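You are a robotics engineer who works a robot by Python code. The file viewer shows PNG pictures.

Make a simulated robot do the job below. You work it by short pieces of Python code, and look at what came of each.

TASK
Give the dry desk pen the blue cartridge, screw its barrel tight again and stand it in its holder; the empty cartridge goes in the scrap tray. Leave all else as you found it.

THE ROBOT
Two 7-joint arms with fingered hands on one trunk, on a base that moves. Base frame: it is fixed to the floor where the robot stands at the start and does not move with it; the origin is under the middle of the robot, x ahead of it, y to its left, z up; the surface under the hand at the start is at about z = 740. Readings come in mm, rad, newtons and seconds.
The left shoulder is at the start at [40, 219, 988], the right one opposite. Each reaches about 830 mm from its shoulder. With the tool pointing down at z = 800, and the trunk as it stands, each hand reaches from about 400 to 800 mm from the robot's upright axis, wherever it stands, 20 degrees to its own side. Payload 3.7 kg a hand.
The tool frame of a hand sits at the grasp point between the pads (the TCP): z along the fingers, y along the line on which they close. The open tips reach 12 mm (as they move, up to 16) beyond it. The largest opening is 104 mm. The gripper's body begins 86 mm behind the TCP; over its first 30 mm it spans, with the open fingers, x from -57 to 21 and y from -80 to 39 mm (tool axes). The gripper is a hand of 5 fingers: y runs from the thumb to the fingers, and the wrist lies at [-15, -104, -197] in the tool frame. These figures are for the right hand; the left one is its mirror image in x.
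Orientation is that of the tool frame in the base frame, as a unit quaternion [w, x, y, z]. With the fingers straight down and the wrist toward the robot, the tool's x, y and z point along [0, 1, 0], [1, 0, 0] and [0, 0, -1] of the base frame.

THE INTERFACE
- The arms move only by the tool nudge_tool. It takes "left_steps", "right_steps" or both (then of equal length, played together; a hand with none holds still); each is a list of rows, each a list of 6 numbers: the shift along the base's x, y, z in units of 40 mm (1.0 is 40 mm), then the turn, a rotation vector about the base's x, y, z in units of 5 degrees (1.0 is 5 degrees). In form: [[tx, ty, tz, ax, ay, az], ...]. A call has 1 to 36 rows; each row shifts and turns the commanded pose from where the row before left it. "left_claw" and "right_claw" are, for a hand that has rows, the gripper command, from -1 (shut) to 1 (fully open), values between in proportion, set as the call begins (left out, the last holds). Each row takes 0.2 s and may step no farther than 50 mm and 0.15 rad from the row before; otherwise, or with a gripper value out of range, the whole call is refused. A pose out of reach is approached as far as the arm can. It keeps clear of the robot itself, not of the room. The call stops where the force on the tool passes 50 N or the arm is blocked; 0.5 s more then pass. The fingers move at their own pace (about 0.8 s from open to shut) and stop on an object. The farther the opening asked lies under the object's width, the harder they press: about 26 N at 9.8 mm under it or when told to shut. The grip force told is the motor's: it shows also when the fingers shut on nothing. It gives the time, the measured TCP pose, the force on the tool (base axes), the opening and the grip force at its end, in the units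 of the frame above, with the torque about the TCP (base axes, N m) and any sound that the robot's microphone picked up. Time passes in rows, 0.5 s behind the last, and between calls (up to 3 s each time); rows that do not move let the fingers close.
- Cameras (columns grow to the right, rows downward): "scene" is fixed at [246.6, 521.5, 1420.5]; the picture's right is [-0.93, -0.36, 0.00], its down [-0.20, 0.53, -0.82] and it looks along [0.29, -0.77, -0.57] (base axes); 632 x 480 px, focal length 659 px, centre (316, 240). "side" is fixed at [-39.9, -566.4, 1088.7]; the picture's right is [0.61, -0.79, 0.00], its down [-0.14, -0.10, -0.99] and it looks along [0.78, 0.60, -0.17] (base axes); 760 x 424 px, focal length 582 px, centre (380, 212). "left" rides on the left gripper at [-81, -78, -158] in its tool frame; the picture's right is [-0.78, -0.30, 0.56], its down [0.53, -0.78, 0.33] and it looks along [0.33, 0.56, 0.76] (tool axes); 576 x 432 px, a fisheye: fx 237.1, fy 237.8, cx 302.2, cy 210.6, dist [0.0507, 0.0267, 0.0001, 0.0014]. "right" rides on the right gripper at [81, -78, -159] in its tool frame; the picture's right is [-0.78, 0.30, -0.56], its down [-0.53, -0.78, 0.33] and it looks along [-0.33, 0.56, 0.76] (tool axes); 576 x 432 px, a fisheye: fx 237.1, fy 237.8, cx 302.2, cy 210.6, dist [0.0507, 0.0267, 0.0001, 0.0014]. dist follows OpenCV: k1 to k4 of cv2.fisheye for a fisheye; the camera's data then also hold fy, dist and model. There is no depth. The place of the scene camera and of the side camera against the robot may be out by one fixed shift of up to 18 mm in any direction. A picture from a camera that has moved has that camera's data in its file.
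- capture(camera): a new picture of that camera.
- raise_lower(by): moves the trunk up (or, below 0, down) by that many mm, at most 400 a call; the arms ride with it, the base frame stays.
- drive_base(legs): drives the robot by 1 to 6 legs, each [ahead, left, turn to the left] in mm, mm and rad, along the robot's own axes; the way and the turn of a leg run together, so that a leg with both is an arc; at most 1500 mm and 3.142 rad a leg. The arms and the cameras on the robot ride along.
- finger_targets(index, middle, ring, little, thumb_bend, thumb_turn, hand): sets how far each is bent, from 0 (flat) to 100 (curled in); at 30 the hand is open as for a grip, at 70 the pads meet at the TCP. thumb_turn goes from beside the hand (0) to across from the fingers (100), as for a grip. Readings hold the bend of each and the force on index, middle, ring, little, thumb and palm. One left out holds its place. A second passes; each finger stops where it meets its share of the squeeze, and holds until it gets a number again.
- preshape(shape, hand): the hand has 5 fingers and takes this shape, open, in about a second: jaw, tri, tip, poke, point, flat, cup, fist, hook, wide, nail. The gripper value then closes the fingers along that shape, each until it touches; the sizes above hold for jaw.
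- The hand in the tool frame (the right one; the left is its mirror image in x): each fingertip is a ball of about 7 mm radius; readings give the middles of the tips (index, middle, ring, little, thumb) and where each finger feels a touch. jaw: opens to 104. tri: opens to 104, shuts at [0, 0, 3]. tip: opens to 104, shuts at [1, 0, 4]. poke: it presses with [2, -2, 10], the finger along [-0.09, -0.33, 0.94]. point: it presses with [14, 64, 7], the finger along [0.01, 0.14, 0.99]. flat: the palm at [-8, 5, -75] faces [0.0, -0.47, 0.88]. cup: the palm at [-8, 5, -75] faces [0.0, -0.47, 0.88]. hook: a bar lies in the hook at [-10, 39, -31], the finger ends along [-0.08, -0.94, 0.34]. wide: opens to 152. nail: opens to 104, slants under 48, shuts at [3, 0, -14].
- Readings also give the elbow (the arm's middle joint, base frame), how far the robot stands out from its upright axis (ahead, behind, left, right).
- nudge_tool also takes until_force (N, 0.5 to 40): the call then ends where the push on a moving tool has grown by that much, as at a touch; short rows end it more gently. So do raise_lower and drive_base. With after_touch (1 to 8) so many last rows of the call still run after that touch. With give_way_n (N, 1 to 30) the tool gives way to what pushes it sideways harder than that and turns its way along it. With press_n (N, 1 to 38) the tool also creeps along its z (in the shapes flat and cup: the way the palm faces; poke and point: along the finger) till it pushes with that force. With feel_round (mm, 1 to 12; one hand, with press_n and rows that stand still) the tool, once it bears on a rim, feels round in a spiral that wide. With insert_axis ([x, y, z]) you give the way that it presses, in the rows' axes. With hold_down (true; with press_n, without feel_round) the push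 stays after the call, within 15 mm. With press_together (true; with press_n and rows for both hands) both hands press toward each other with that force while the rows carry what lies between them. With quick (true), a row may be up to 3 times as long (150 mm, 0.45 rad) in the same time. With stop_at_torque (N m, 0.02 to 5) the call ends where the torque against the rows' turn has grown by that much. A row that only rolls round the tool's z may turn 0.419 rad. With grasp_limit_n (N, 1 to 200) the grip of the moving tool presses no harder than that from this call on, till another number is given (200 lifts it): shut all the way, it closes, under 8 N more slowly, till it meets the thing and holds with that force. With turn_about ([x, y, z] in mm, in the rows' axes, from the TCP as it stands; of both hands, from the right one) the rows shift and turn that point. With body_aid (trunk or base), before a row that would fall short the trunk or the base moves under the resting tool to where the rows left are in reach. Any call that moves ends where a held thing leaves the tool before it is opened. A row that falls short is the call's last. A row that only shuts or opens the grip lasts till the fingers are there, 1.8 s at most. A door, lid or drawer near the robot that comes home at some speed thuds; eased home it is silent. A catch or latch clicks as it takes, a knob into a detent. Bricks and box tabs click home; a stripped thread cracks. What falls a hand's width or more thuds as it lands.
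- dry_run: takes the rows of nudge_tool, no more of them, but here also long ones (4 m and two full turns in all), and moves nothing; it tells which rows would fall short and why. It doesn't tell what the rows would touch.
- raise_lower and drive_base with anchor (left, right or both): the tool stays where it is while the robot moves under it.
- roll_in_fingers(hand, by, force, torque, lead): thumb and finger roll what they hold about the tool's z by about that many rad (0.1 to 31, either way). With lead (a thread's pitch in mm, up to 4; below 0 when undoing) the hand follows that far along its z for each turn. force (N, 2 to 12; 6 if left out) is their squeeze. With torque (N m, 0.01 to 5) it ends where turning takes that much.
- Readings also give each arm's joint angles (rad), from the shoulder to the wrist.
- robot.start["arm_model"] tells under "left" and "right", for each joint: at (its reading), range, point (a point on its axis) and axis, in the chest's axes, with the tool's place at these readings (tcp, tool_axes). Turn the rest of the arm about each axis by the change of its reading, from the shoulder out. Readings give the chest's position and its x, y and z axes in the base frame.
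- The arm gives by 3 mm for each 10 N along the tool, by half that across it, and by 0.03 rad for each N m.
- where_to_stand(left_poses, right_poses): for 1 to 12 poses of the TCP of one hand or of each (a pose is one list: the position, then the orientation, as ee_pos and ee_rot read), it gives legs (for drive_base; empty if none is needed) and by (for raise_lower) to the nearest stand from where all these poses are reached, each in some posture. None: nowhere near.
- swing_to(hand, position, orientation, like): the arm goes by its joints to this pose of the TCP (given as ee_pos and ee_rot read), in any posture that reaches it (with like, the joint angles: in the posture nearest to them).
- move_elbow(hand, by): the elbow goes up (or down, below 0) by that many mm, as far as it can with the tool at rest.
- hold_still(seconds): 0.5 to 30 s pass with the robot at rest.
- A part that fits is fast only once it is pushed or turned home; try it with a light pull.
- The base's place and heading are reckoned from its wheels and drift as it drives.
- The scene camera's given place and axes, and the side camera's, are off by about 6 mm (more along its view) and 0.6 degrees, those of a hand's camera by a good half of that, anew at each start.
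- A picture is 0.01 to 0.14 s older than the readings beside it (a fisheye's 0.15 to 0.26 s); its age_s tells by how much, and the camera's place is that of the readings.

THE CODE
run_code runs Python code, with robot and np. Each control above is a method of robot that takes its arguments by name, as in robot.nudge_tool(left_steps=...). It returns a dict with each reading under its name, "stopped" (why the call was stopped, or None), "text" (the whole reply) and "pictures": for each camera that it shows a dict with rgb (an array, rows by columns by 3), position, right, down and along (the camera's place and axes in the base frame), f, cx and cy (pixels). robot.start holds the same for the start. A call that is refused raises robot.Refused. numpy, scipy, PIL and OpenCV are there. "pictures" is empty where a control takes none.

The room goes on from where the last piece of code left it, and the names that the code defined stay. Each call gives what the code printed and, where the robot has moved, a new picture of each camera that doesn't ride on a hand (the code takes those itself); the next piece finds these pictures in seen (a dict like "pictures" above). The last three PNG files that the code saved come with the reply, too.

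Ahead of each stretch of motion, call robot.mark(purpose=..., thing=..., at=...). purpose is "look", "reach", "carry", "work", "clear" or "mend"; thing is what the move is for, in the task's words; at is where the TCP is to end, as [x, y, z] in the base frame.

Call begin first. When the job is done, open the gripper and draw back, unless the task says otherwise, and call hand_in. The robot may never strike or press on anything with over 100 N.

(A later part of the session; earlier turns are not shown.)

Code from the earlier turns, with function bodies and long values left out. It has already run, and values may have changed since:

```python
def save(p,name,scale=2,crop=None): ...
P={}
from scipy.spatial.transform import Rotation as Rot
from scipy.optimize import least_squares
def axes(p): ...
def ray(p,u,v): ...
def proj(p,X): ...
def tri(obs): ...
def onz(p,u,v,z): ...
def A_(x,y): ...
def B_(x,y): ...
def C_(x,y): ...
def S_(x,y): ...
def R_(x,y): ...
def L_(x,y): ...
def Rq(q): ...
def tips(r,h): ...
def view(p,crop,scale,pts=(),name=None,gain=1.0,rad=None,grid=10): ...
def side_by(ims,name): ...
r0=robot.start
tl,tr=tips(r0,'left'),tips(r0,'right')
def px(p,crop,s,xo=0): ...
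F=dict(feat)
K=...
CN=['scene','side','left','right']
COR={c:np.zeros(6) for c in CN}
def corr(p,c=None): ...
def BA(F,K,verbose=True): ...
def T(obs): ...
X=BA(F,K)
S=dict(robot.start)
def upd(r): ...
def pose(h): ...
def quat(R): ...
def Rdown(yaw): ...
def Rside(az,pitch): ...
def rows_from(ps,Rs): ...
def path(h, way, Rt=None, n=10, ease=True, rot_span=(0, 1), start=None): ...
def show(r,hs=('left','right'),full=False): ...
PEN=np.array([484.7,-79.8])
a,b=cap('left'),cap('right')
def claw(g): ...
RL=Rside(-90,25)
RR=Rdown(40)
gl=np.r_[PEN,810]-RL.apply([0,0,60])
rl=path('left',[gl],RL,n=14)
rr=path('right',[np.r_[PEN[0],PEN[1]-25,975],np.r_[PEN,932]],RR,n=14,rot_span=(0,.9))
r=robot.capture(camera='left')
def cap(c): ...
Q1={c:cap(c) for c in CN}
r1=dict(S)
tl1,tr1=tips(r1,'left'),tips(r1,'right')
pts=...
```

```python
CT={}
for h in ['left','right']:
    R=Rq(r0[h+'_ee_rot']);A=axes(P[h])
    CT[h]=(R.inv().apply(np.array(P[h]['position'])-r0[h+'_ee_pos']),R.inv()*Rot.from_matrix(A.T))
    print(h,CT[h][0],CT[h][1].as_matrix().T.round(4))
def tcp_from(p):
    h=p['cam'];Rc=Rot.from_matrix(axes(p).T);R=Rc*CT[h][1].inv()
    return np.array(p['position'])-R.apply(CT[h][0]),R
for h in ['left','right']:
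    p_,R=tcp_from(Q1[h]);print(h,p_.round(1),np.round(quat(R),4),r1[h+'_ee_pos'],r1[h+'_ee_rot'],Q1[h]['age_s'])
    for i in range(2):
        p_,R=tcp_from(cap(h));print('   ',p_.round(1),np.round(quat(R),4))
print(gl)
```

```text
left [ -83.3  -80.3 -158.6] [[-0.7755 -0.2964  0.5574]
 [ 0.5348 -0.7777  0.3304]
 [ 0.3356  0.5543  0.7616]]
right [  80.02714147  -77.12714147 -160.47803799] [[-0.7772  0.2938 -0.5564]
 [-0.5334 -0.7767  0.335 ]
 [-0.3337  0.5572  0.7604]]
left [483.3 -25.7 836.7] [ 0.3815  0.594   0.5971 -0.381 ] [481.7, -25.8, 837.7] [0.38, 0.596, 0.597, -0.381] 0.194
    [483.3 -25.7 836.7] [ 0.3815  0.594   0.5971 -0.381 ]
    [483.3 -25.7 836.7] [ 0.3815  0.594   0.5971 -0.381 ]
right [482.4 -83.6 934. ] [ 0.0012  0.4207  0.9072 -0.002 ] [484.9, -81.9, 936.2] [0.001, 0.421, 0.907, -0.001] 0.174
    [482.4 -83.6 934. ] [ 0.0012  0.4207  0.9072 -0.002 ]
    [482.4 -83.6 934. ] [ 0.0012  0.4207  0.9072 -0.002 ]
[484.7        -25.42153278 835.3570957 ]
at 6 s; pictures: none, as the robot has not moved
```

```python
SN={}
def snap(name,pics=None,rd=None):
    pics=pics or {c:cap(c) for c in CN};rd=rd or dict(S)
    SN[name]={'pics':pics,'pose':{h:(np.array(rd[h+'_ee_pos'],float),Rq(rd[h+'_ee_rot'])) for h in('left','right')},
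      'tips':{h:np.array(rd[h+'_fingertips'],float) for h in('left','right')},'d':{h:np.zeros(6) for h in('left','right')}}
    for p in pics.values(): p['snap']=name
    return SN[name]
snap('s0',P,r0);snap('s1',Q1,r1)
MO={'left':(np.array([-81.,-78,-158.5]),CT['left'][1]),'right':(np.array([81.,-78,-158.5]),CT['right'][1])}
CC={c:COR[c].copy() for c in CN};CC['left']=np.zeros(6);CC['right']=np.zeros(6)
def hp(sn,h,d=None):
    d=SN[sn]['d'][h] if d is None else d;p,R=SN[sn]['pose'][h]
    return p+d[:3],Rot.from_rotvec(d[3:])*R
def cam(sn,c,cc=None,d=None):
    p=SN[sn]['pics'][c];cc=CC[c] if cc is None else cc
    if c in MO:
        t,R=hp(sn,c,d);q=dict(p);q['position']=t+R.apply(MO[c][0]);q['right'],q['down'],q['along']=(R*MO[c][1]).as_matrix().T
        return corr(q,cc)
    return corr(p,cc)
OB=[]
def add(sn,c,crop,s,d,xo=0,sig=.5):
    for k,(x,y) in d.items():
        OB[:]=[o for o in OB if o[:3]!=(sn,c,k)]
        OB.append((sn,c,k,crop[0]+(x-xo)/s-.5,crop[1]+y/s-.5,sig*(1.6 if k in TK else 1)))
TK={'Li':('left',0),'Lm':('left',1),'Lr':('left',2),'Ll':('left',3),'Lt':('left',4),'Ri':('right',0),'Rm':('right',1),'Rr':('right',2),'Rl':('right',3),'Rt':('right',4)}
for k,o in F.items():
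    for p,u,v in o: OB.append(('s0',p['cam'],k,u,v,.5))
for (p,u,v),Xi in K:
    for k,(h,i) in TK.items():
        if np.allclose(Xi,(tl if h=='left' else tr)[i]): OB.append(('s0',p['cam'],k,u,v,.8))
add('s1','left',(280,145),6,{'top':(706,358),'rim':(274,741),'c_front_right':(377,1052),'c_back_right':(366,746),'brass_b':(278,288),'brass_r':(503,397),'ring_b':(186,406),'ring_r':(405,500),'blue_top':(1128,714),'blue_bot':(1011,792),'red_top':(1279,856),'red_bot':(1166,920),'hole':(1090,858),'card_bl':(163,187),'teal_c':(799,469),'bk_bl':(81,268),'Ri':(693,106),'Rt':(968,357),'Li':(101,510),'Lt':(212,805)})
add('s1','right',(190,200),7,{'top':(628,432),'rim':(340,525),'foot':(279,543),'c_front_left':(104,299),'c_back_left':(441,327),'c_back_right':(452,782),'c_front_right':(100,788),'bk_fl':(626,401),'bk_bl':(880,408),'bk_br':(931,949),'bk_fr':(675,996),'brass_r':(916,845),'ring_r':(800,835),'Lt':(163,260),'Li':(416,177),'Ri':(799,243),'Rt':(670,592)})
add('s1','side',(255,180),5,{'Rt':(327,278),'Lt':(115,609),'Li':(255,558)})
add('s1','scene',(255,230),7,{'Ri':(843,258),'Rt':(1113,200),'Li':(750,800)},xo=600)
XP={k:v.copy() for k,v in X.items()}
U=np.array([1,1,1,.001,.001,.001])
def BA2(free_snaps=None,glob=True,verbose=True):
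    sns=free_snaps or list(SN);obs=[o for o in OB if glob or o[0] in sns]
    for k in {o[2] for o in obs}-set(TK)-set(XP):
        XP[k]=tri([(cam(o[0],o[1]),o[3],o[4]) for o in OB if o[2]==k])[0];NEW.add(k)
    names=[k for k in XP if any(o[2]==k for o in obs) and (glob or k in NEW)]
    hs=[(s,h) for s in sns for h in('left','right')]
    x0=np.concatenate(([CC[c]/U for c in CN]+[np.zeros(3)] if glob else [])+[SN[s]['d'][h]/U for s,h in hs]+[XP[k] for k in names])
    def unpack(x):
        i=0;C=dict(CC);sh=None
        if glob: C={c:x[6*j:6*j+6]*U for j,c in enumerate(CN)};sh=x[24:27];i=27
        D={k:x[i+6*j:i+6*j+6]*U for j,k in enumerate(hs)};i+=6*len(hs)
        Xs=dict(XP);Xs.update(zip(names,x[i:].reshape(-1,3)));return C,sh,D,Xs
    def res(x,raw=False):
        C,sh,D,Xs=unpack(x);o=[];ca={};hc={}
        for sn,c,k,u,v,sg in obs:
            if (sn,c) not in ca: ca[sn,c]=cam(sn,c,C[c],D.get((sn,c)))
            if k in TK:
                h,i=TK[k]
                if (sn,h) not in hc:
                    t,R=hp(sn,h,D.get((sn,h)));hc[sn,h]=t+R.apply(SN[sn]['tips'][h])
                Xi=hc[sn,h][i]
            else: Xi=Xs[k]
            o+=list((proj(ca[sn,c],Xi)-[u,v])/(1 if raw else sg))
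        if raw: return np.array(o).reshape(-1,2)
        if glob:
            for c in CN:
                if c in MO: o+=list(C[c][:3]/2.5)+list(C[c][3:]/0.006)
                else: o+=list((C[c][:3]-axes(P[c])@sh)/np.array([4,4,6]))+list(C[c][3:]/0.008)
            o+=list(sh/10)
        for k in hs: o+=list(D[k][:3]/1.8)+list(D[k][3:]/0.003)
        return np.array(o)
    s=least_squares(res,x0,loss='soft_l1',f_scale=1.5,max_nfev=25)
    C,sh,D,Xs=unpack(s.x);CC.update(C);XP.update(Xs)
    for (sn,h),d in D.items(): SN[sn]['d'][h]=d
    rr=res(s.x,True)
    if verbose:
        if glob:
            for c in CN: print(c,CC[c][:3].round(1),np.degrees(CC[c][3:]).round(2))
        for sn,h in hs: print(sn,h,hp(sn,h)[0].round(1),'d',SN[sn]['d'][h][:3].round(1),np.degrees(SN[sn]['d'][h][3:]).round(2))
        print('rms',np.sqrt((rr**2).mean()).round(2),'big',[(o[:3],e.round(1).tolist()) for o,e in zip(obs,rr) if np.linalg.norm(e)>1.2])
NEW=set()
BA2()
for k in ['top','rim','foot','blue_top','blue_bot','red_top','red_bot','hole','c_front_left','c_back_right']: print(k,XP[k].round(1))
```

```text
scene [-3.8  5.3 22.2] [-0.22  0.34 -0.13]
side [ 4.7 13.4  1.7] [0.17 0.2  0.04]
left [ 0.8 -0.2 -5. ] [-0.15  0.48 -0.12]
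right [ 0.9 -0.7  1.4] [ 0.25  0.19 -0.1 ]
s0 left [584.  183.6 971.9] d [-0.7 -2.2  0.5] [-0.13  0.15  0.03]
s0 right [ 502.1 -318.1  998.3] d [-0.5  1.6  0.9] [ 0.04 -0.03 -0.04]
s1 left [482.6 -25.8 837.8] d [ 0.9 -0.   0.1] [ 0.07 -0.03  0.11]
s1 right [485.1 -81.4 934.9] d [ 0.2  0.5 -1.3] [-0.03 -0.08  0.07]
rms 0.47 big [(('s0', 'left', 'c_back_left'), [-0.1, -1.4]), (('s0', 'left', 'c_front_left'), [1.4, 0.3]), (('s0', 'scene', 'bk_fl'), [0.2, 1.7]), (('s0', 'side', 'Ll'), [-0.7, 1.1]), (('s0', 'right', 'Rr'), [0.9, 0.8]), (('s0', 'right', 'Rt'), [0.3, -1.5]), (('s0', 'left', 'Lt'), [-0.4, -2.6]), (('s1', 'left', 'Ri'), [-0.5, 1.3]), (('s1', 'left', 'Lt'), [-1.2, 0.8]), (('s1', 'right', 'Ri'), [-1.2, -0.9]), (('s1', 'right', 'Rt'), [-0.2, 1.6]), (('s1', 'side', 'Rt'), [0.7, -1.2]), (('s1', 'side', 'Lt'), [1.0, -0.8])]
top [484.1 -79.9 907.2]
rim [484.1 -79.9 797.8]
foot [484.2 -79.5 759.8]
blue_top [ 444.5 -426.6  819.7]
blue_bot [ 443.4 -426.7  766.4]
red_top [ 375.4 -498.8  818.9]
red_bot [ 375.2 -498.   767.5]
hole [ 409.9 -462.5  766.7]
c_front_left [470.3 -20.7 759. ]
c_back_right [ 497.9 -139.5  759.7]
at 6 s; pictures: none, as the robot has not moved
```

```python
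t,R=hp('s1','right')
kn=tri([(cam('s1','left'),447,147),(cam('s1','scene'),304.7,237)]);print('middle knuckle',kn,R.inv().apply(kn[0]-t))
def shift(d,n,ease=True):
    t=np.linspace(0,1,n+1)
    if ease:t=0.4*t+0.6*(3*t**2-2*t**3)
    return [list(map(float,np.r_[np.array(d,float)*x/40,0,0,0])) for x in np.diff(t)]
robot.mark(purpose='reach',thing='desk pen barrel',at=[484.8,-79.9,888])
r=upd(robot.nudge_tool(right_steps=shift([-0.3,1.5,-46.9],6),right_claw=claw(22)))
show(r)
snap('s2')
def tp(sn,h):
    t,R=hp(sn,h);return t+R.apply(SN[sn]['tips'][h])
def marks(sn,keys=('top','rim','foot','c_front_right','c_back_right','c_front_left','c_back_left','brass_r','brass_b','blue_top','red_top','hole')):
    return [XP[k] for k in keys]+[tp(sn,h)[i] for h in('left','right') for i in(0,4)]
pts=marks('s2')
view(cam('s2','left'),(290,150,440,300),7,pts,name='a.png',gain=1.4)
view(cam('s2','right'),(190,195,340,345),7,pts,name='b.png',gain=1.4)
side_by([view(cam('s2','side'),(275,220,365,370),7,pts,gain=1.4),view(cam('s2','scene'),(265,240,355,380),7,pts,gain=1.4)],'c.png')
```

```text
middle knuckle (array([489.5, -81.8, 966.1]), [0.1, 0.1]) [ -3.25628447   3.04553112 -31.14576648]
stopped: None t 7.4
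left pos [481.2, -25.3, 837.9] rot [0.38, 0.595, 0.597, -0.38] F [-0.4, -0.2, 0.3] T [-0.01, 0.0, 0.0] gap 34.8 grip 0.1 ff [0.1, 0.0, 0.1, 0.1, 0.0, 0.1]
   tips [[0.1, 23.7, 3.5], [9.2, -4.0, -46.9], [24.6, -6.2, -55.1], [36.5, -8.0, -62.1], [-0.2, -24.7, 3.1]] elbow [220.5, 369.6, 773.3]
right pos [484.1, -78.8, 889.8] rot [0.001, 0.421, 0.907, -0.001] F [-0.8, -0.2, 0.2] T [0.02, 0.01, 0.02] gap 22.4 grip 0.1 ff [0.1, 0.0, 0.0, 0.1, 0.1, 0.1]
   tips [[-0.1, 19.7, 4.1], [-8.7, -4.8, -47.0], [-24.8, -6.2, -54.9], [-37.0, -7.9, -61.6], [0.0, -20.1, 3.1]] elbow [245.2, -388.7, 1161.4]
  | right joints allow a turn about the tool's z of: [0.698, -0.873]
at 7 s; pictures: scene, side, a.png, b.png, c.png
```

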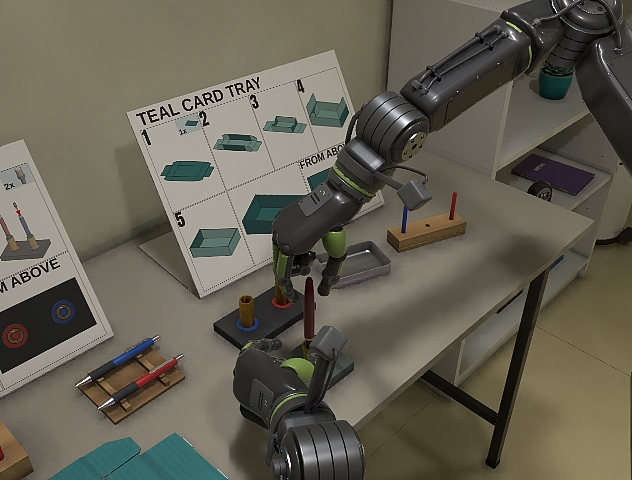

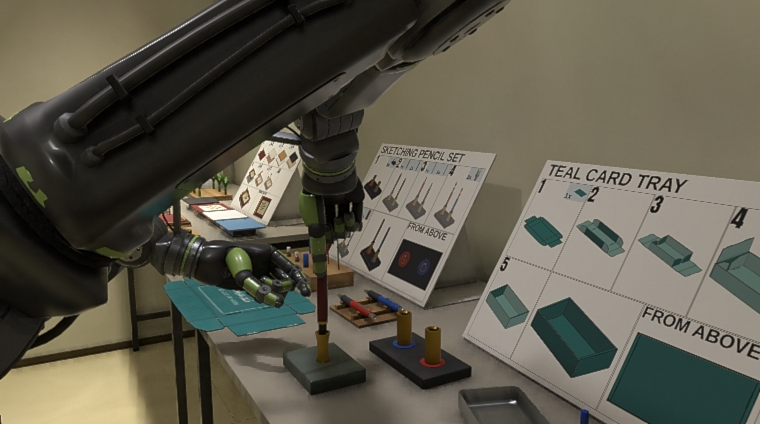

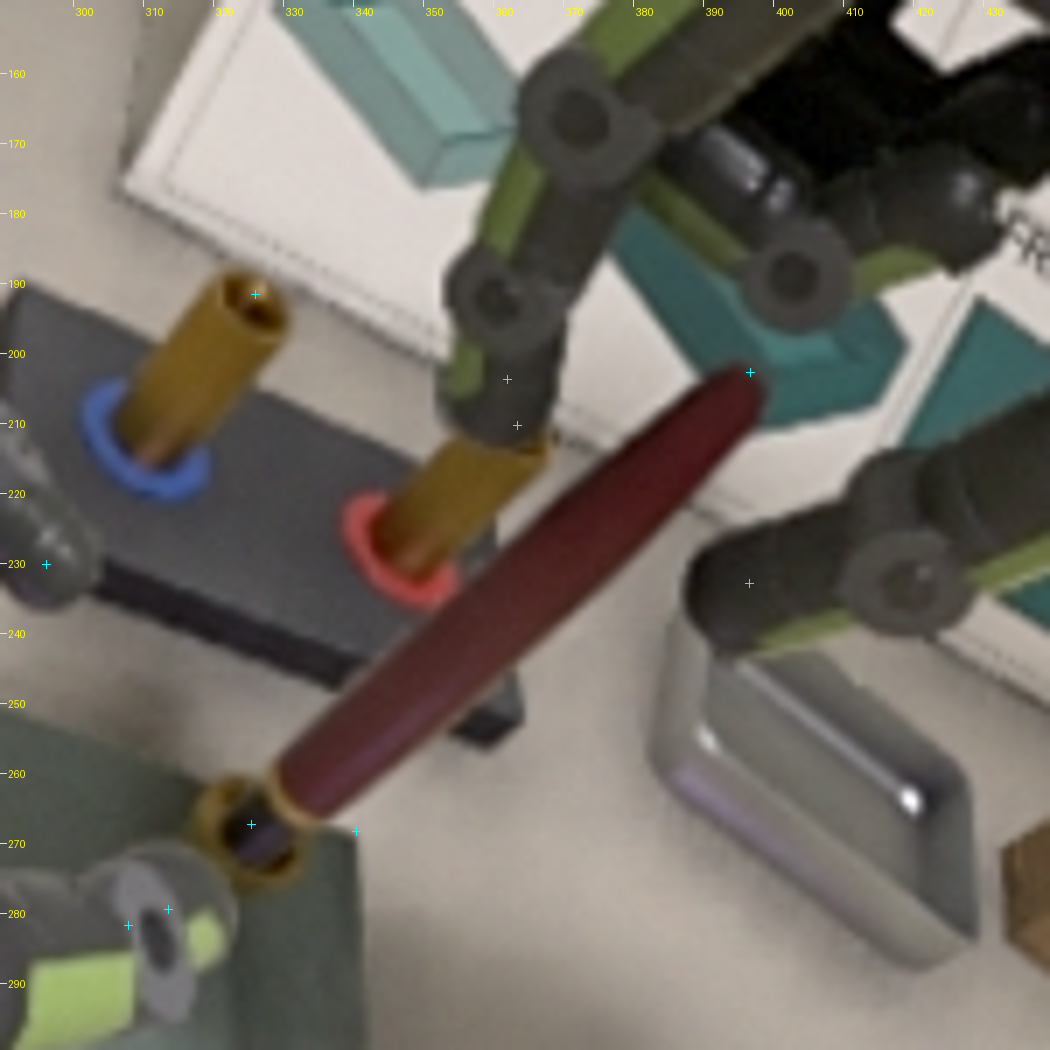

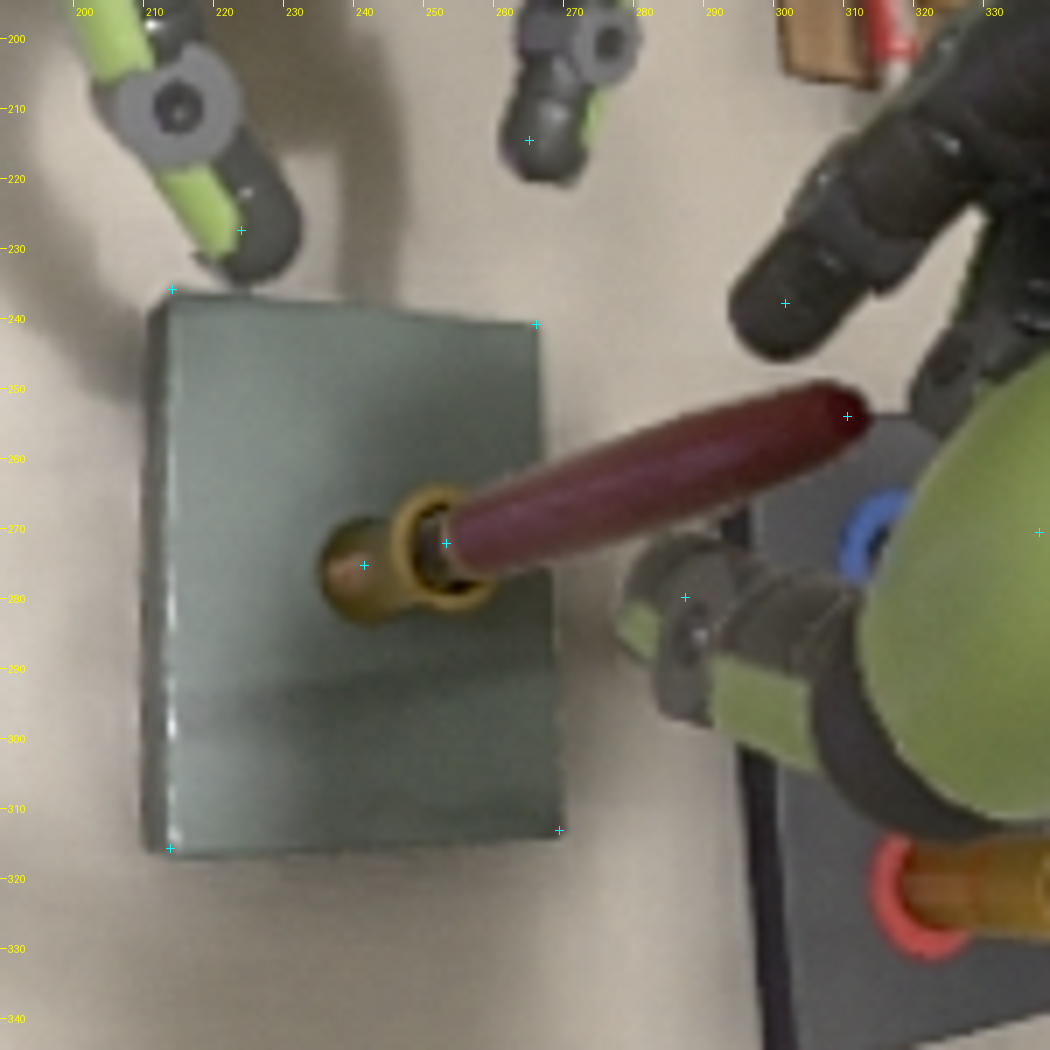

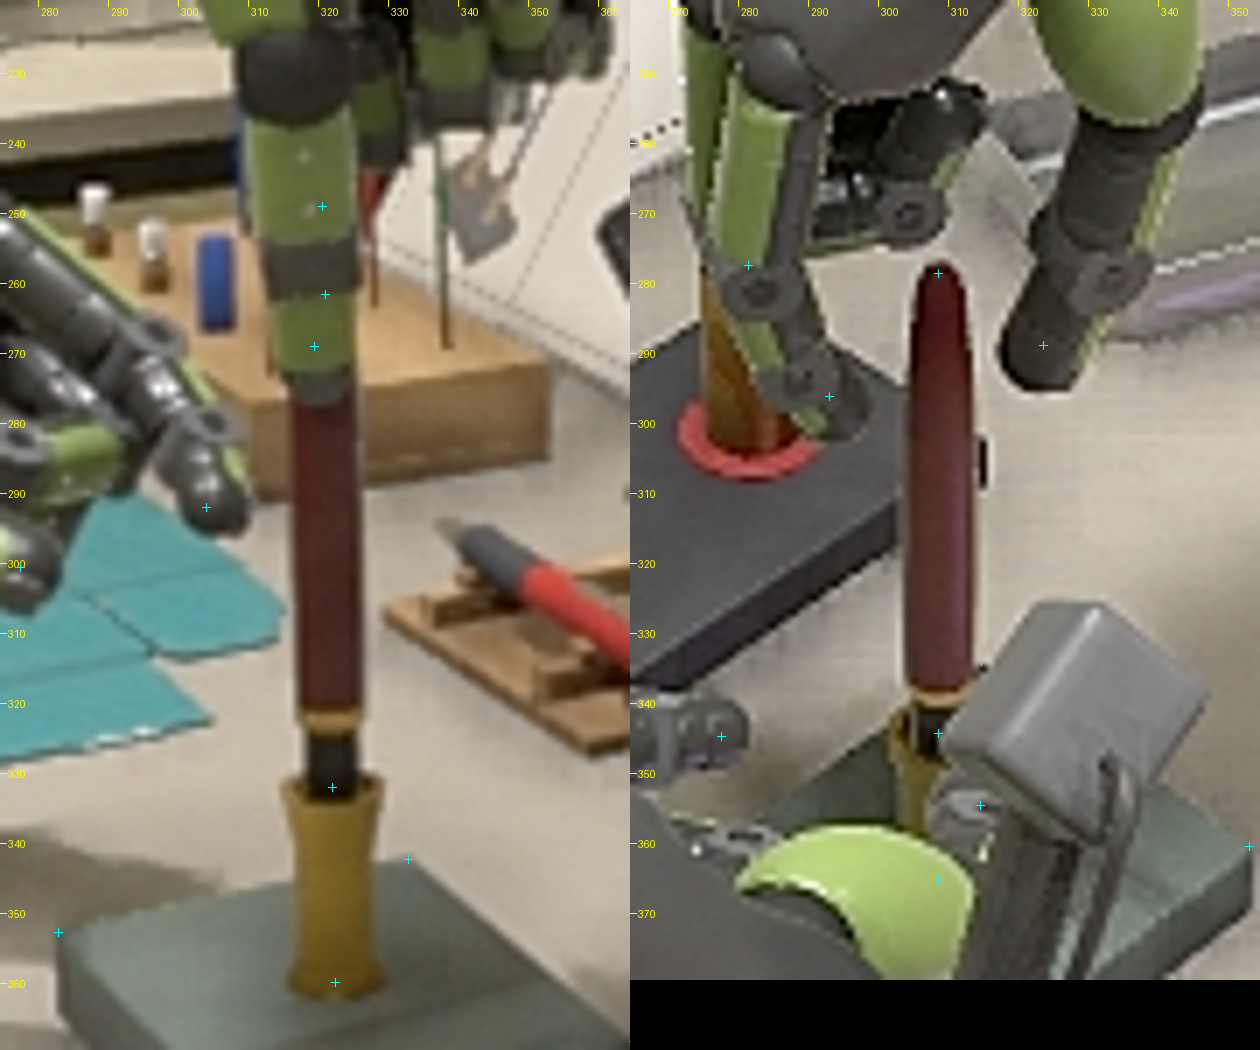

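```python
add('s2','left',(290,150),7,{'top':(745,383),'rim':(252,831),'c_back_right':(358,835),'brass_b':(255,302),'ring_b':(146,440),'ring_r':(402,550),'card_bl':(119,187),'Ri':(500,386),'Rt':(745,597),'Li':(50,565),'Lt':(175,905)})
add('s2','right',(190,195),7,{'top':(842,412),'rim':(448,547),'foot':(370,572),'c_front_left':(170,293),'c_back_left':(540,324),'c_back_right':(564,836),'c_front_right':(170,854),'Lt':(245,228),'Li':(544,139),'Ri':(780,308),'Rt':(676,597)})
add('s2','side',(275,220),7,{'Rt':(313,360),'Li':(214,501)})
add('s2','scene',(265,240),7,{'Ri':(835,402),'Rt':(1042,350),'Li':(712,734)},xo=630)
BA2()
for k in ['top','rim','foot','blue_top','blue_bot']: print(k,XP[k].round(1))
t,R=hp('s2','right');print('top in tool',R.inv().apply(XP['top']-t).round(1),'rim',R.inv().apply(XP['rim']-t).round(1))
```

```text
scene [-4.   5.7 22.3] [-0.19  0.37 -0.14]
side [ 4.7 13.   1.7] [0.14 0.18 0.03]
left [ 0.7  0.  -5.2] [-0.12  0.49 -0.1 ]
right [ 1.5 -0.7  1.6] [ 0.27  0.11 -0.05]
s0 left [583.8 183.6 971.9] d [-0.9 -2.2  0.5] [-0.13  0.13  0.06]
s0 right [ 501.7 -318.   998.5] d [-0.9  1.7  1.1] [-0.02 -0.01 -0.03]
s1 left [482.5 -25.9 837.8] d [ 0.8 -0.1  0.1] [0.01 0.   0.11]
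s1 right [484.8 -81.3 934.9] d [-0.1  0.6 -1.3] [-0.12 -0.08  0.07]
s2 left [482.1 -25.4 838.7] d [ 0.9 -0.1  0.8] [ 0.05 -0.06 -0.03]
s2 right [484.2 -78.8 888.9] d [ 0.1  0.  -0.9] [ 0.21  0.03 -0.01]
rms 0.47 big [(('s0', 'left', 'c_back_left'), [-0.2, -1.5]), (('s0', 'left', 'c_front_left'), [1.5, 0.3]), (('s0', 'scene', 'bk_fl'), [0.2, 1.7]), (('s0', 'side', 'Ll'), [-0.6, 1.1]), (('s0', 'right', 'Rt'), [-0.2, -1.3]), (('s0', 'left', 'Lt'), [-0.2, -2.9]), (('s1', 'left', 'Ri'), [-0.4, 1.4]), (('s1', 'left', 'Lt'), [-1.1, 0.6]), (('s1', 'right', 'Ri'), [-1.5, -0.8]), (('s1', 'right', 'Rt'), [-0.6, 1.7]), (('s1', 'side', 'Lt'), [1.1, -0.8]), (('s2', 'side', 'Rt'), [0.3, -1.2])]
top [483.9 -79.6 907.1]
rim [483.9 -79.9 797.9]
foot [484.  -79.8 760. ]
blue_top [ 444.2 -426.6  820. ]
blue_bot [ 443.2 -426.6  766.8]
top in tool [ -0.4  -0.7 -18.2] rim [-0.8 -1.  91. ]
at 7 s; pictures: none, as the robot has not moved
```

```python
Z=[0.]*6
robot.mark(purpose='work',thing='desk pen',at=[484.2,-78.8,897])
r=upd(robot.nudge_tool(right_steps=[Z,Z],right_claw=-1,grasp_limit_n=10))
show(r,('right',))
if 6<r['right_finger_gap']<14:
    robot.mark(purpose='reach',thing='desk pen section',at=[484.3,-76.6,810.2])
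    r=upd(robot.nudge_tool(right_steps=shift([0,0,8],4)+[Z]*3,left_steps=shift([2.0,-51.0,-28.0],7),left_claw=claw(22)))
    show(r)
snap('s3');pts=marks('s3')
view(cam('s3','left'),(265,165,415,315),7,pts,name='a.png',gain=1.4)
view(cam('s3','right'),(190,195,340,345),7,pts,name='b.png',gain=1.4)
side_by([view(cam('s3','side'),(275,240,365,390),7,pts,gain=1.4),view(cam('s3','scene'),(265,240,355,380),7,pts,gain=1.4)],'c.png')
```

```text
stopped: None t 9.1
right pos [484.0, -78.6, 889.9] rot [0.001, 0.421, 0.907, -0.001] F [0.4, -0.6, 0.5] T [0.01, 0.01, -0.04] gap 6.7 grip 5.2 ff [5.0, 0.1, 0.0, 0.0, 4.8, 0.0]
   tips [[1.2, 9.4, 4.7], [-9.5, -4.2, -55.2], [-25.2, -7.2, -62.9], [-35.7, -7.2, -69.3], [-0.5, -13.8, 3.4]] elbow [246.6, -386.9, 1163.2]
  | left_mean force: [0.27, -0.02, 0.21]
  | right_mean force: [0.0, -0.1, 0.38]
  | right_touch: [[-0.5, 3.5, 3.8], -, -, -, [-0.5, -7.8, 2.9]]
  | right joints allow a turn about the tool's z of: [0.698, -0.873]
stopped: None t 11.1
left pos [483.7, -78.2, 809.0] rot [0.379, 0.596, 0.597, -0.38] F [-0.4, 0.0, -0.1] T [0.05, 0.02, 0.0] gap 19.2 grip 0.1 ff [0.0, 0.0, 0.0, 0.1, 0.0, 0.0]
   tips [[-0.1, 17.6, 3.9], [9.2, -4.0, -46.9], [24.9, -6.8, -56.0], [36.8, -8.5, -61.2], [0.0, -18.4, 2.7]] elbow [224.3, 324.9, 750.8]
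right pos [483.3, -78.7, 896.3] rot [0.001, 0.421, 0.907, -0.001] F [0.5, 0.0, -0.4] T [-0.02, 0.01, -0.02] gap 6.6 grip 5.4 ff [4.7, 0.0, 0.1, 0.1, 4.4, 0.1]
   tips [[1.2, 9.4, 4.7], [-9.4, -3.1, -56.0], [-24.6, -5.2, -63.6], [-36.1, -6.0, -68.9], [-0.5, -13.8, 3.4]] elbow [245.3, -385.5, 1163.0]
  | right_touch: [[0.3, 5.4, 5.0], -, -, -, [-0.9, -6.7, 2.9]]
  | left joints allow a turn about the tool's z of: [5.236, -2.269]
  | right joints allow a turn about the tool's z of: [0.524, -0.873]
at 11 s; pictures: scene, side, a.png, b.png, c.png
```

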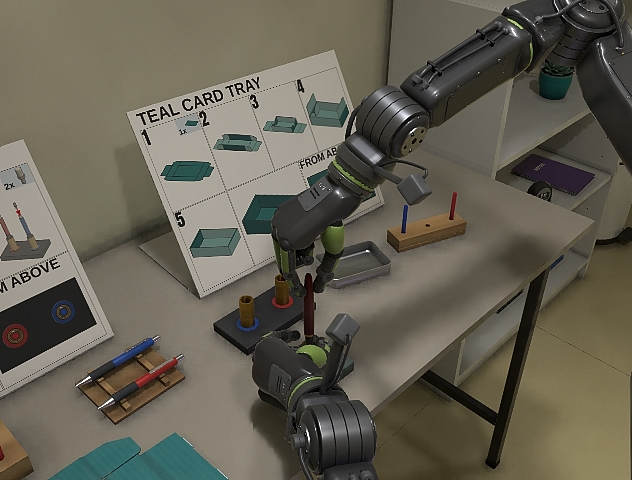

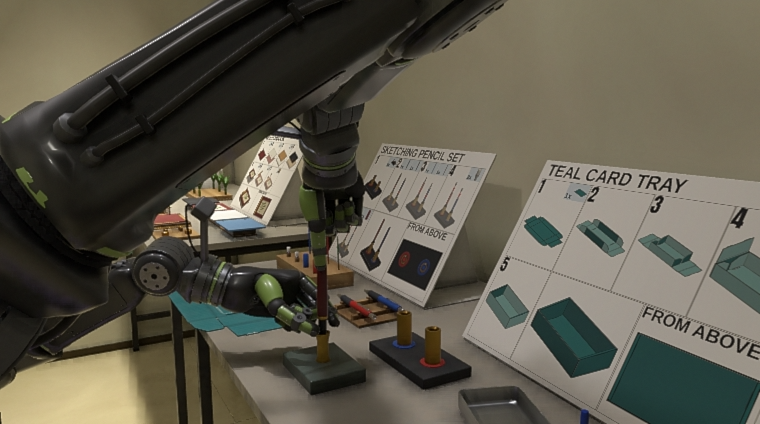

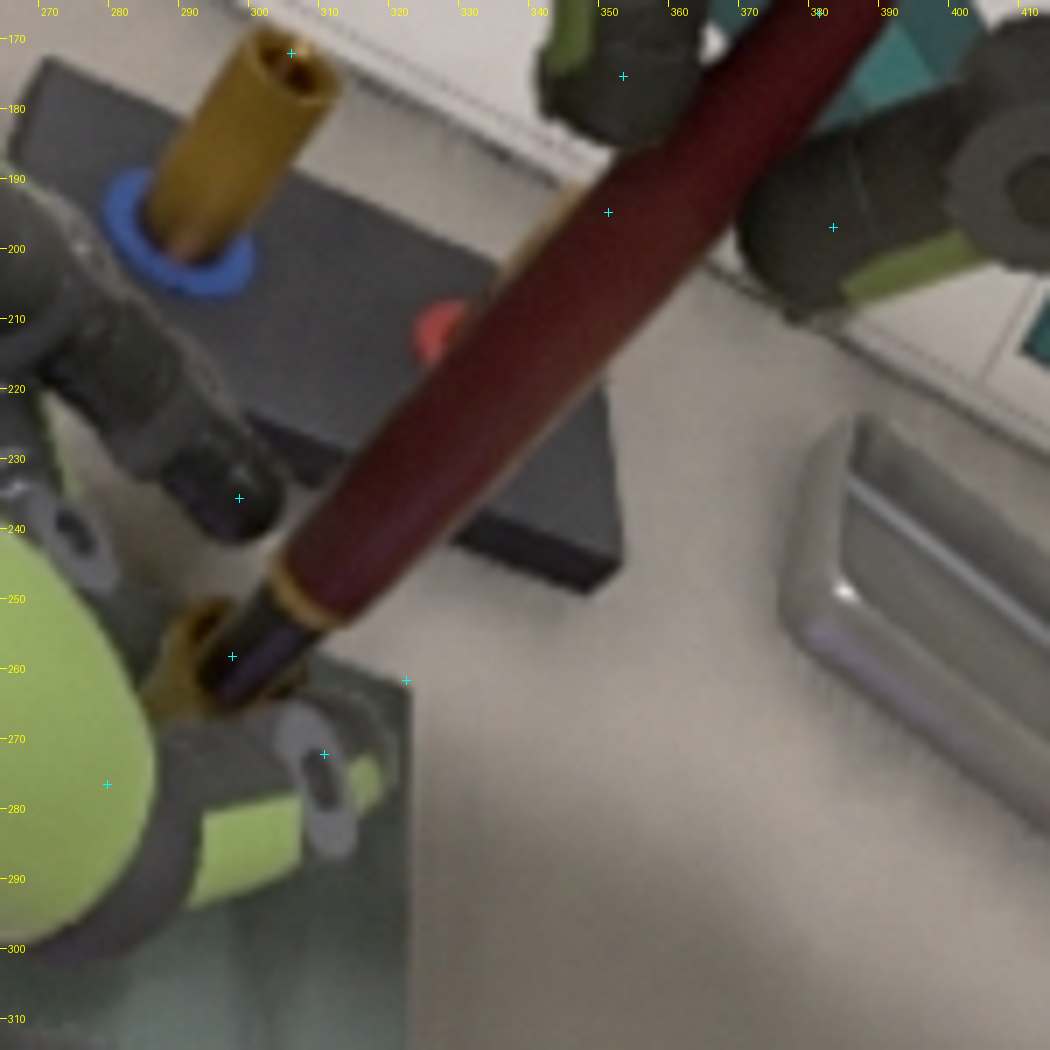

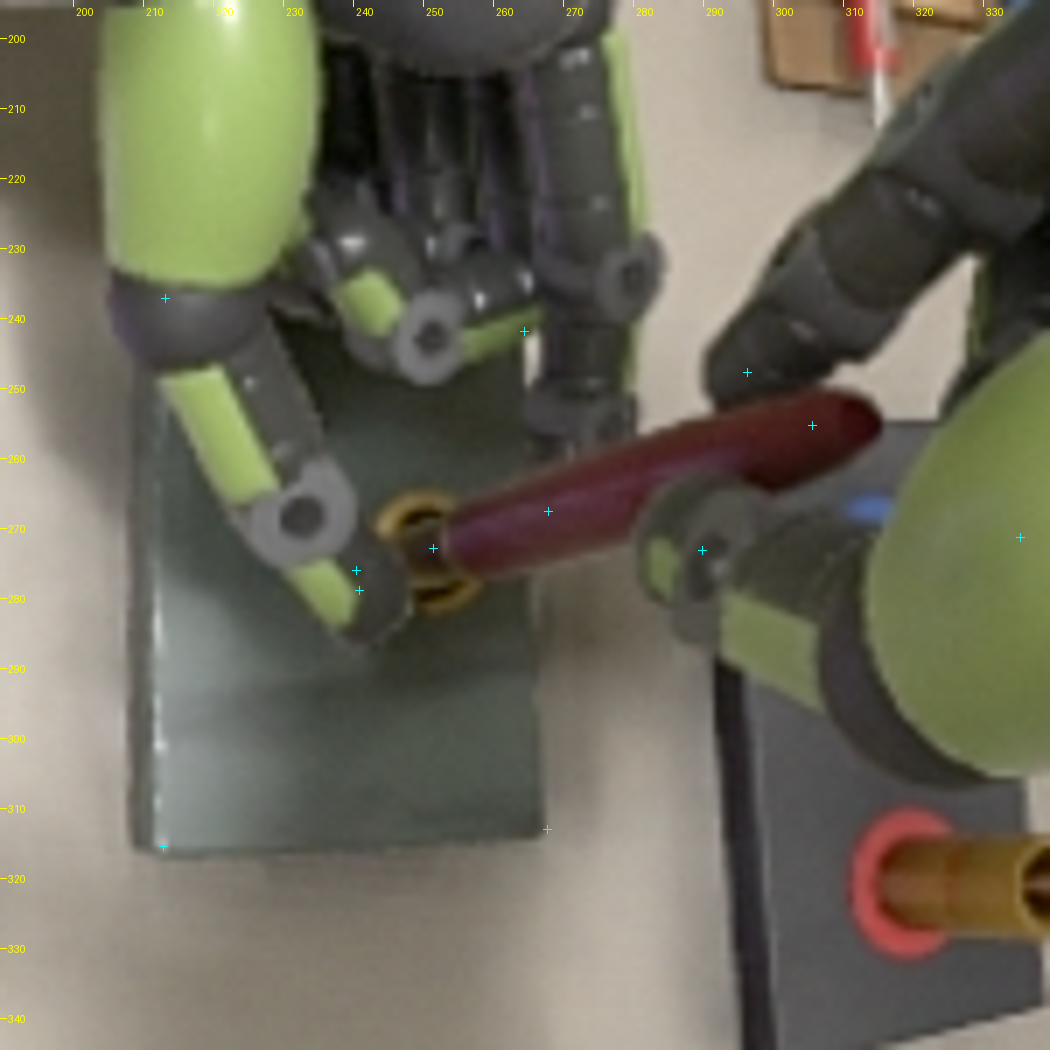

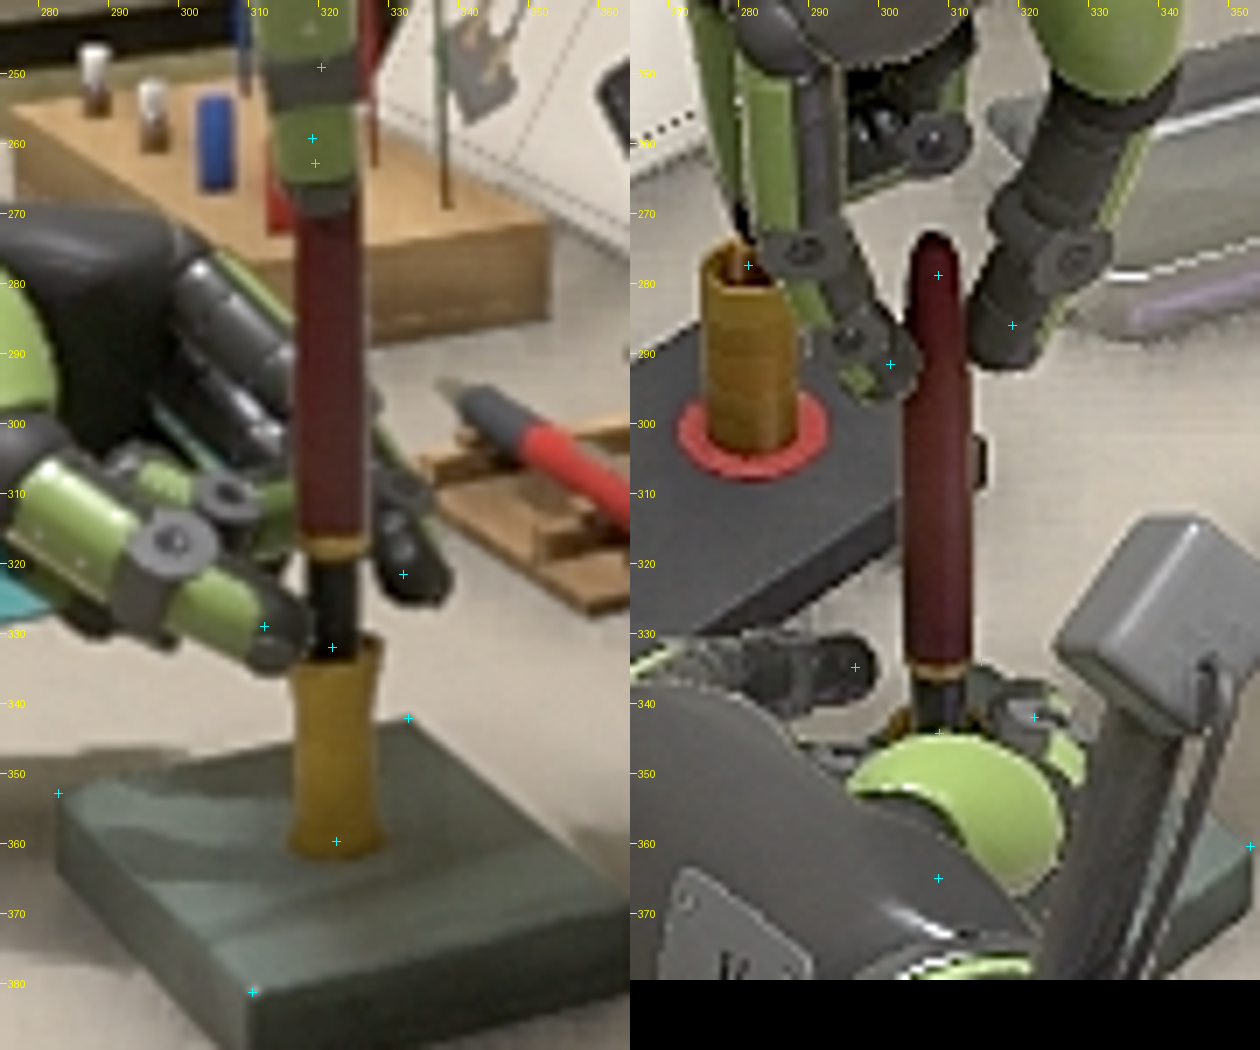

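```python
add('s3','left',(265,165),7,{'c_back_right':(412,688),'brass_b':(295,65),'ring_b':(178,233),'bk_bl':(47,58),'bk_fr':(622,565),'Ri':(620,72),'Rt':(830,230),'Li':(236,497),'ring3':(312,590)})
add('s3','right',(190,195),7,{'rim':(434,552),'c_back_right':(543,836),'c_front_right':(158,853),'ring_r':(908,883),'Lt':(360,590),'Ri':(755,368),'Rt':(696,545),'top3':(852,424)})
add('s3','side',(275,240),7,{'Rt':(318,168),'Li':(411,567),'Lt':(272,632),'ring3':(331,545)})
add('s3','scene',(265,240),7,{'Ri':(882,366),'Rt':(1008,330),'Li':(846,667),'top3':(934,246),'ring3':(938,660)},xo=630)
BA2(['s3'],glob=False)
print(XP['ring3'],XP['top3'],XP['rim'])
t,R=hp('s3','left');print('left tips',tp('s3','left')[[0,4]].round(1),tp('s3','left')[[0,4]].mean(0))
print('direct',tri([(cam('s3','side'),275+411/7-.5,240+567/7-.5),(cam('s3','scene'),265+(846-630)/7-.5,240+667/7-.5)]),tri([(cam('s3','side'),275+272/7-.5,240+632/7-.5),(cam('s3','right'),190+360/7-.5,195+590/7-.5)]))
```

```text
s3 left [485.4 -78.1 808.8] d [ 1.7  0.1 -0.2] [-0.01 -0.18  0.07]
s3 right [484.5 -78.2 895.9] d [ 1.2  0.5 -0.4] [-0.05 -0.04 -0.02]
rms 0.41 big [(('s3', 'right', 'Ri'), [-1.1, 0.6]), (('s3', 'right', 'Rt'), [1.0, 0.8])]
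[483.79982321 -79.52666453 817.18058423] [485.07309121 -80.27203969 913.04250333] [483.90966269 -79.94203662 797.93298275]
left tips [[503.  -81.6 807.3]
 [467.  -80.6 807.6]] [484.98074385 -81.10986388 807.46266645]
direct (array([503.4, -81.4, 807.7]), [0.5, 0.5]) (array([467.3, -80.4, 806.1]), [0.2, 0.2])
at 11 s; pictures: none, as the robot has not moved
```

```python
robot.mark(purpose='work',thing='desk pen section',at=[485,-76.9,810.2])
r=upd(robot.nudge_tool(left_steps=shift([-0.4,1.2,1.4],1)))
r=upd(robot.nudge_tool(left_steps=[Z,Z,Z],left_claw=-1))
show(r)
snap('s4');pts=marks('s4')
view(cam('s4','left'),(265,165,415,315),7,pts,name='a.png',gain=1.4)
view(cam('s4','right'),(190,195,340,345),7,pts,name='b.png',gain=1.4)
side_by([view(cam('s4','side'),(275,240,365,390),7,pts,gain=1.4),view(cam('s4','scene'),(265,240,355,380),7,pts,gain=1.4)],'c.png')
```

```text
stopped: None t 13.4
left pos [484.0, -80.0, 811.1] rot [0.378, 0.595, 0.598, -0.382] F [0.5, -7.0, 0.5] T [0.04, 0.12, 0.02] gap 2.4 grip 26.2 ff [12.5, 0.0, 0.1, 0.1, 0.2, 0.0]
   tips [[-3.3, -0.2, 0.5], [9.7, -4.3, -56.2], [23.7, -7.3, -63.0], [36.8, -7.9, -68.9], [2.7, -2.1, -0.2]] elbow [227.2, 320.1, 751.9]
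right pos [483.9, -76.2, 897.3] rot [0.001, 0.421, 0.907, 0.004] F [0.1, 4.6, 1.0] T [0.04, -0.01, 0.01] gap 5.1 grip 9.6 ff [10.3, 0.0, 0.0, 0.0, 6.4, 0.0]
   tips [[0.5, 9.5, 5.3], [-9.1, -2.9, -56.4], [-24.6, -5.2, -63.6], [-37.3, -5.1, -70.3], [1.6, -11.6, 2.9]] elbow [244.2, -387.3, 1163.7]
  | left_mean force: [0.06, -2.2, 0.14]
  | left_touch: [[-3.3, 6.4, -16.2], -, -, -, -]
  | right_mean force: [-0.15, 1.44, 0.26]
  | right_touch: [[0.2, 5.0, 6.8], -, -, -, [-0.1, -7.2, 2.2]]
  | left joints allow a turn about the tool's z of: [5.236, -2.269]
at 13 s; pictures: scene, side, a.png, b.png, c.png
```

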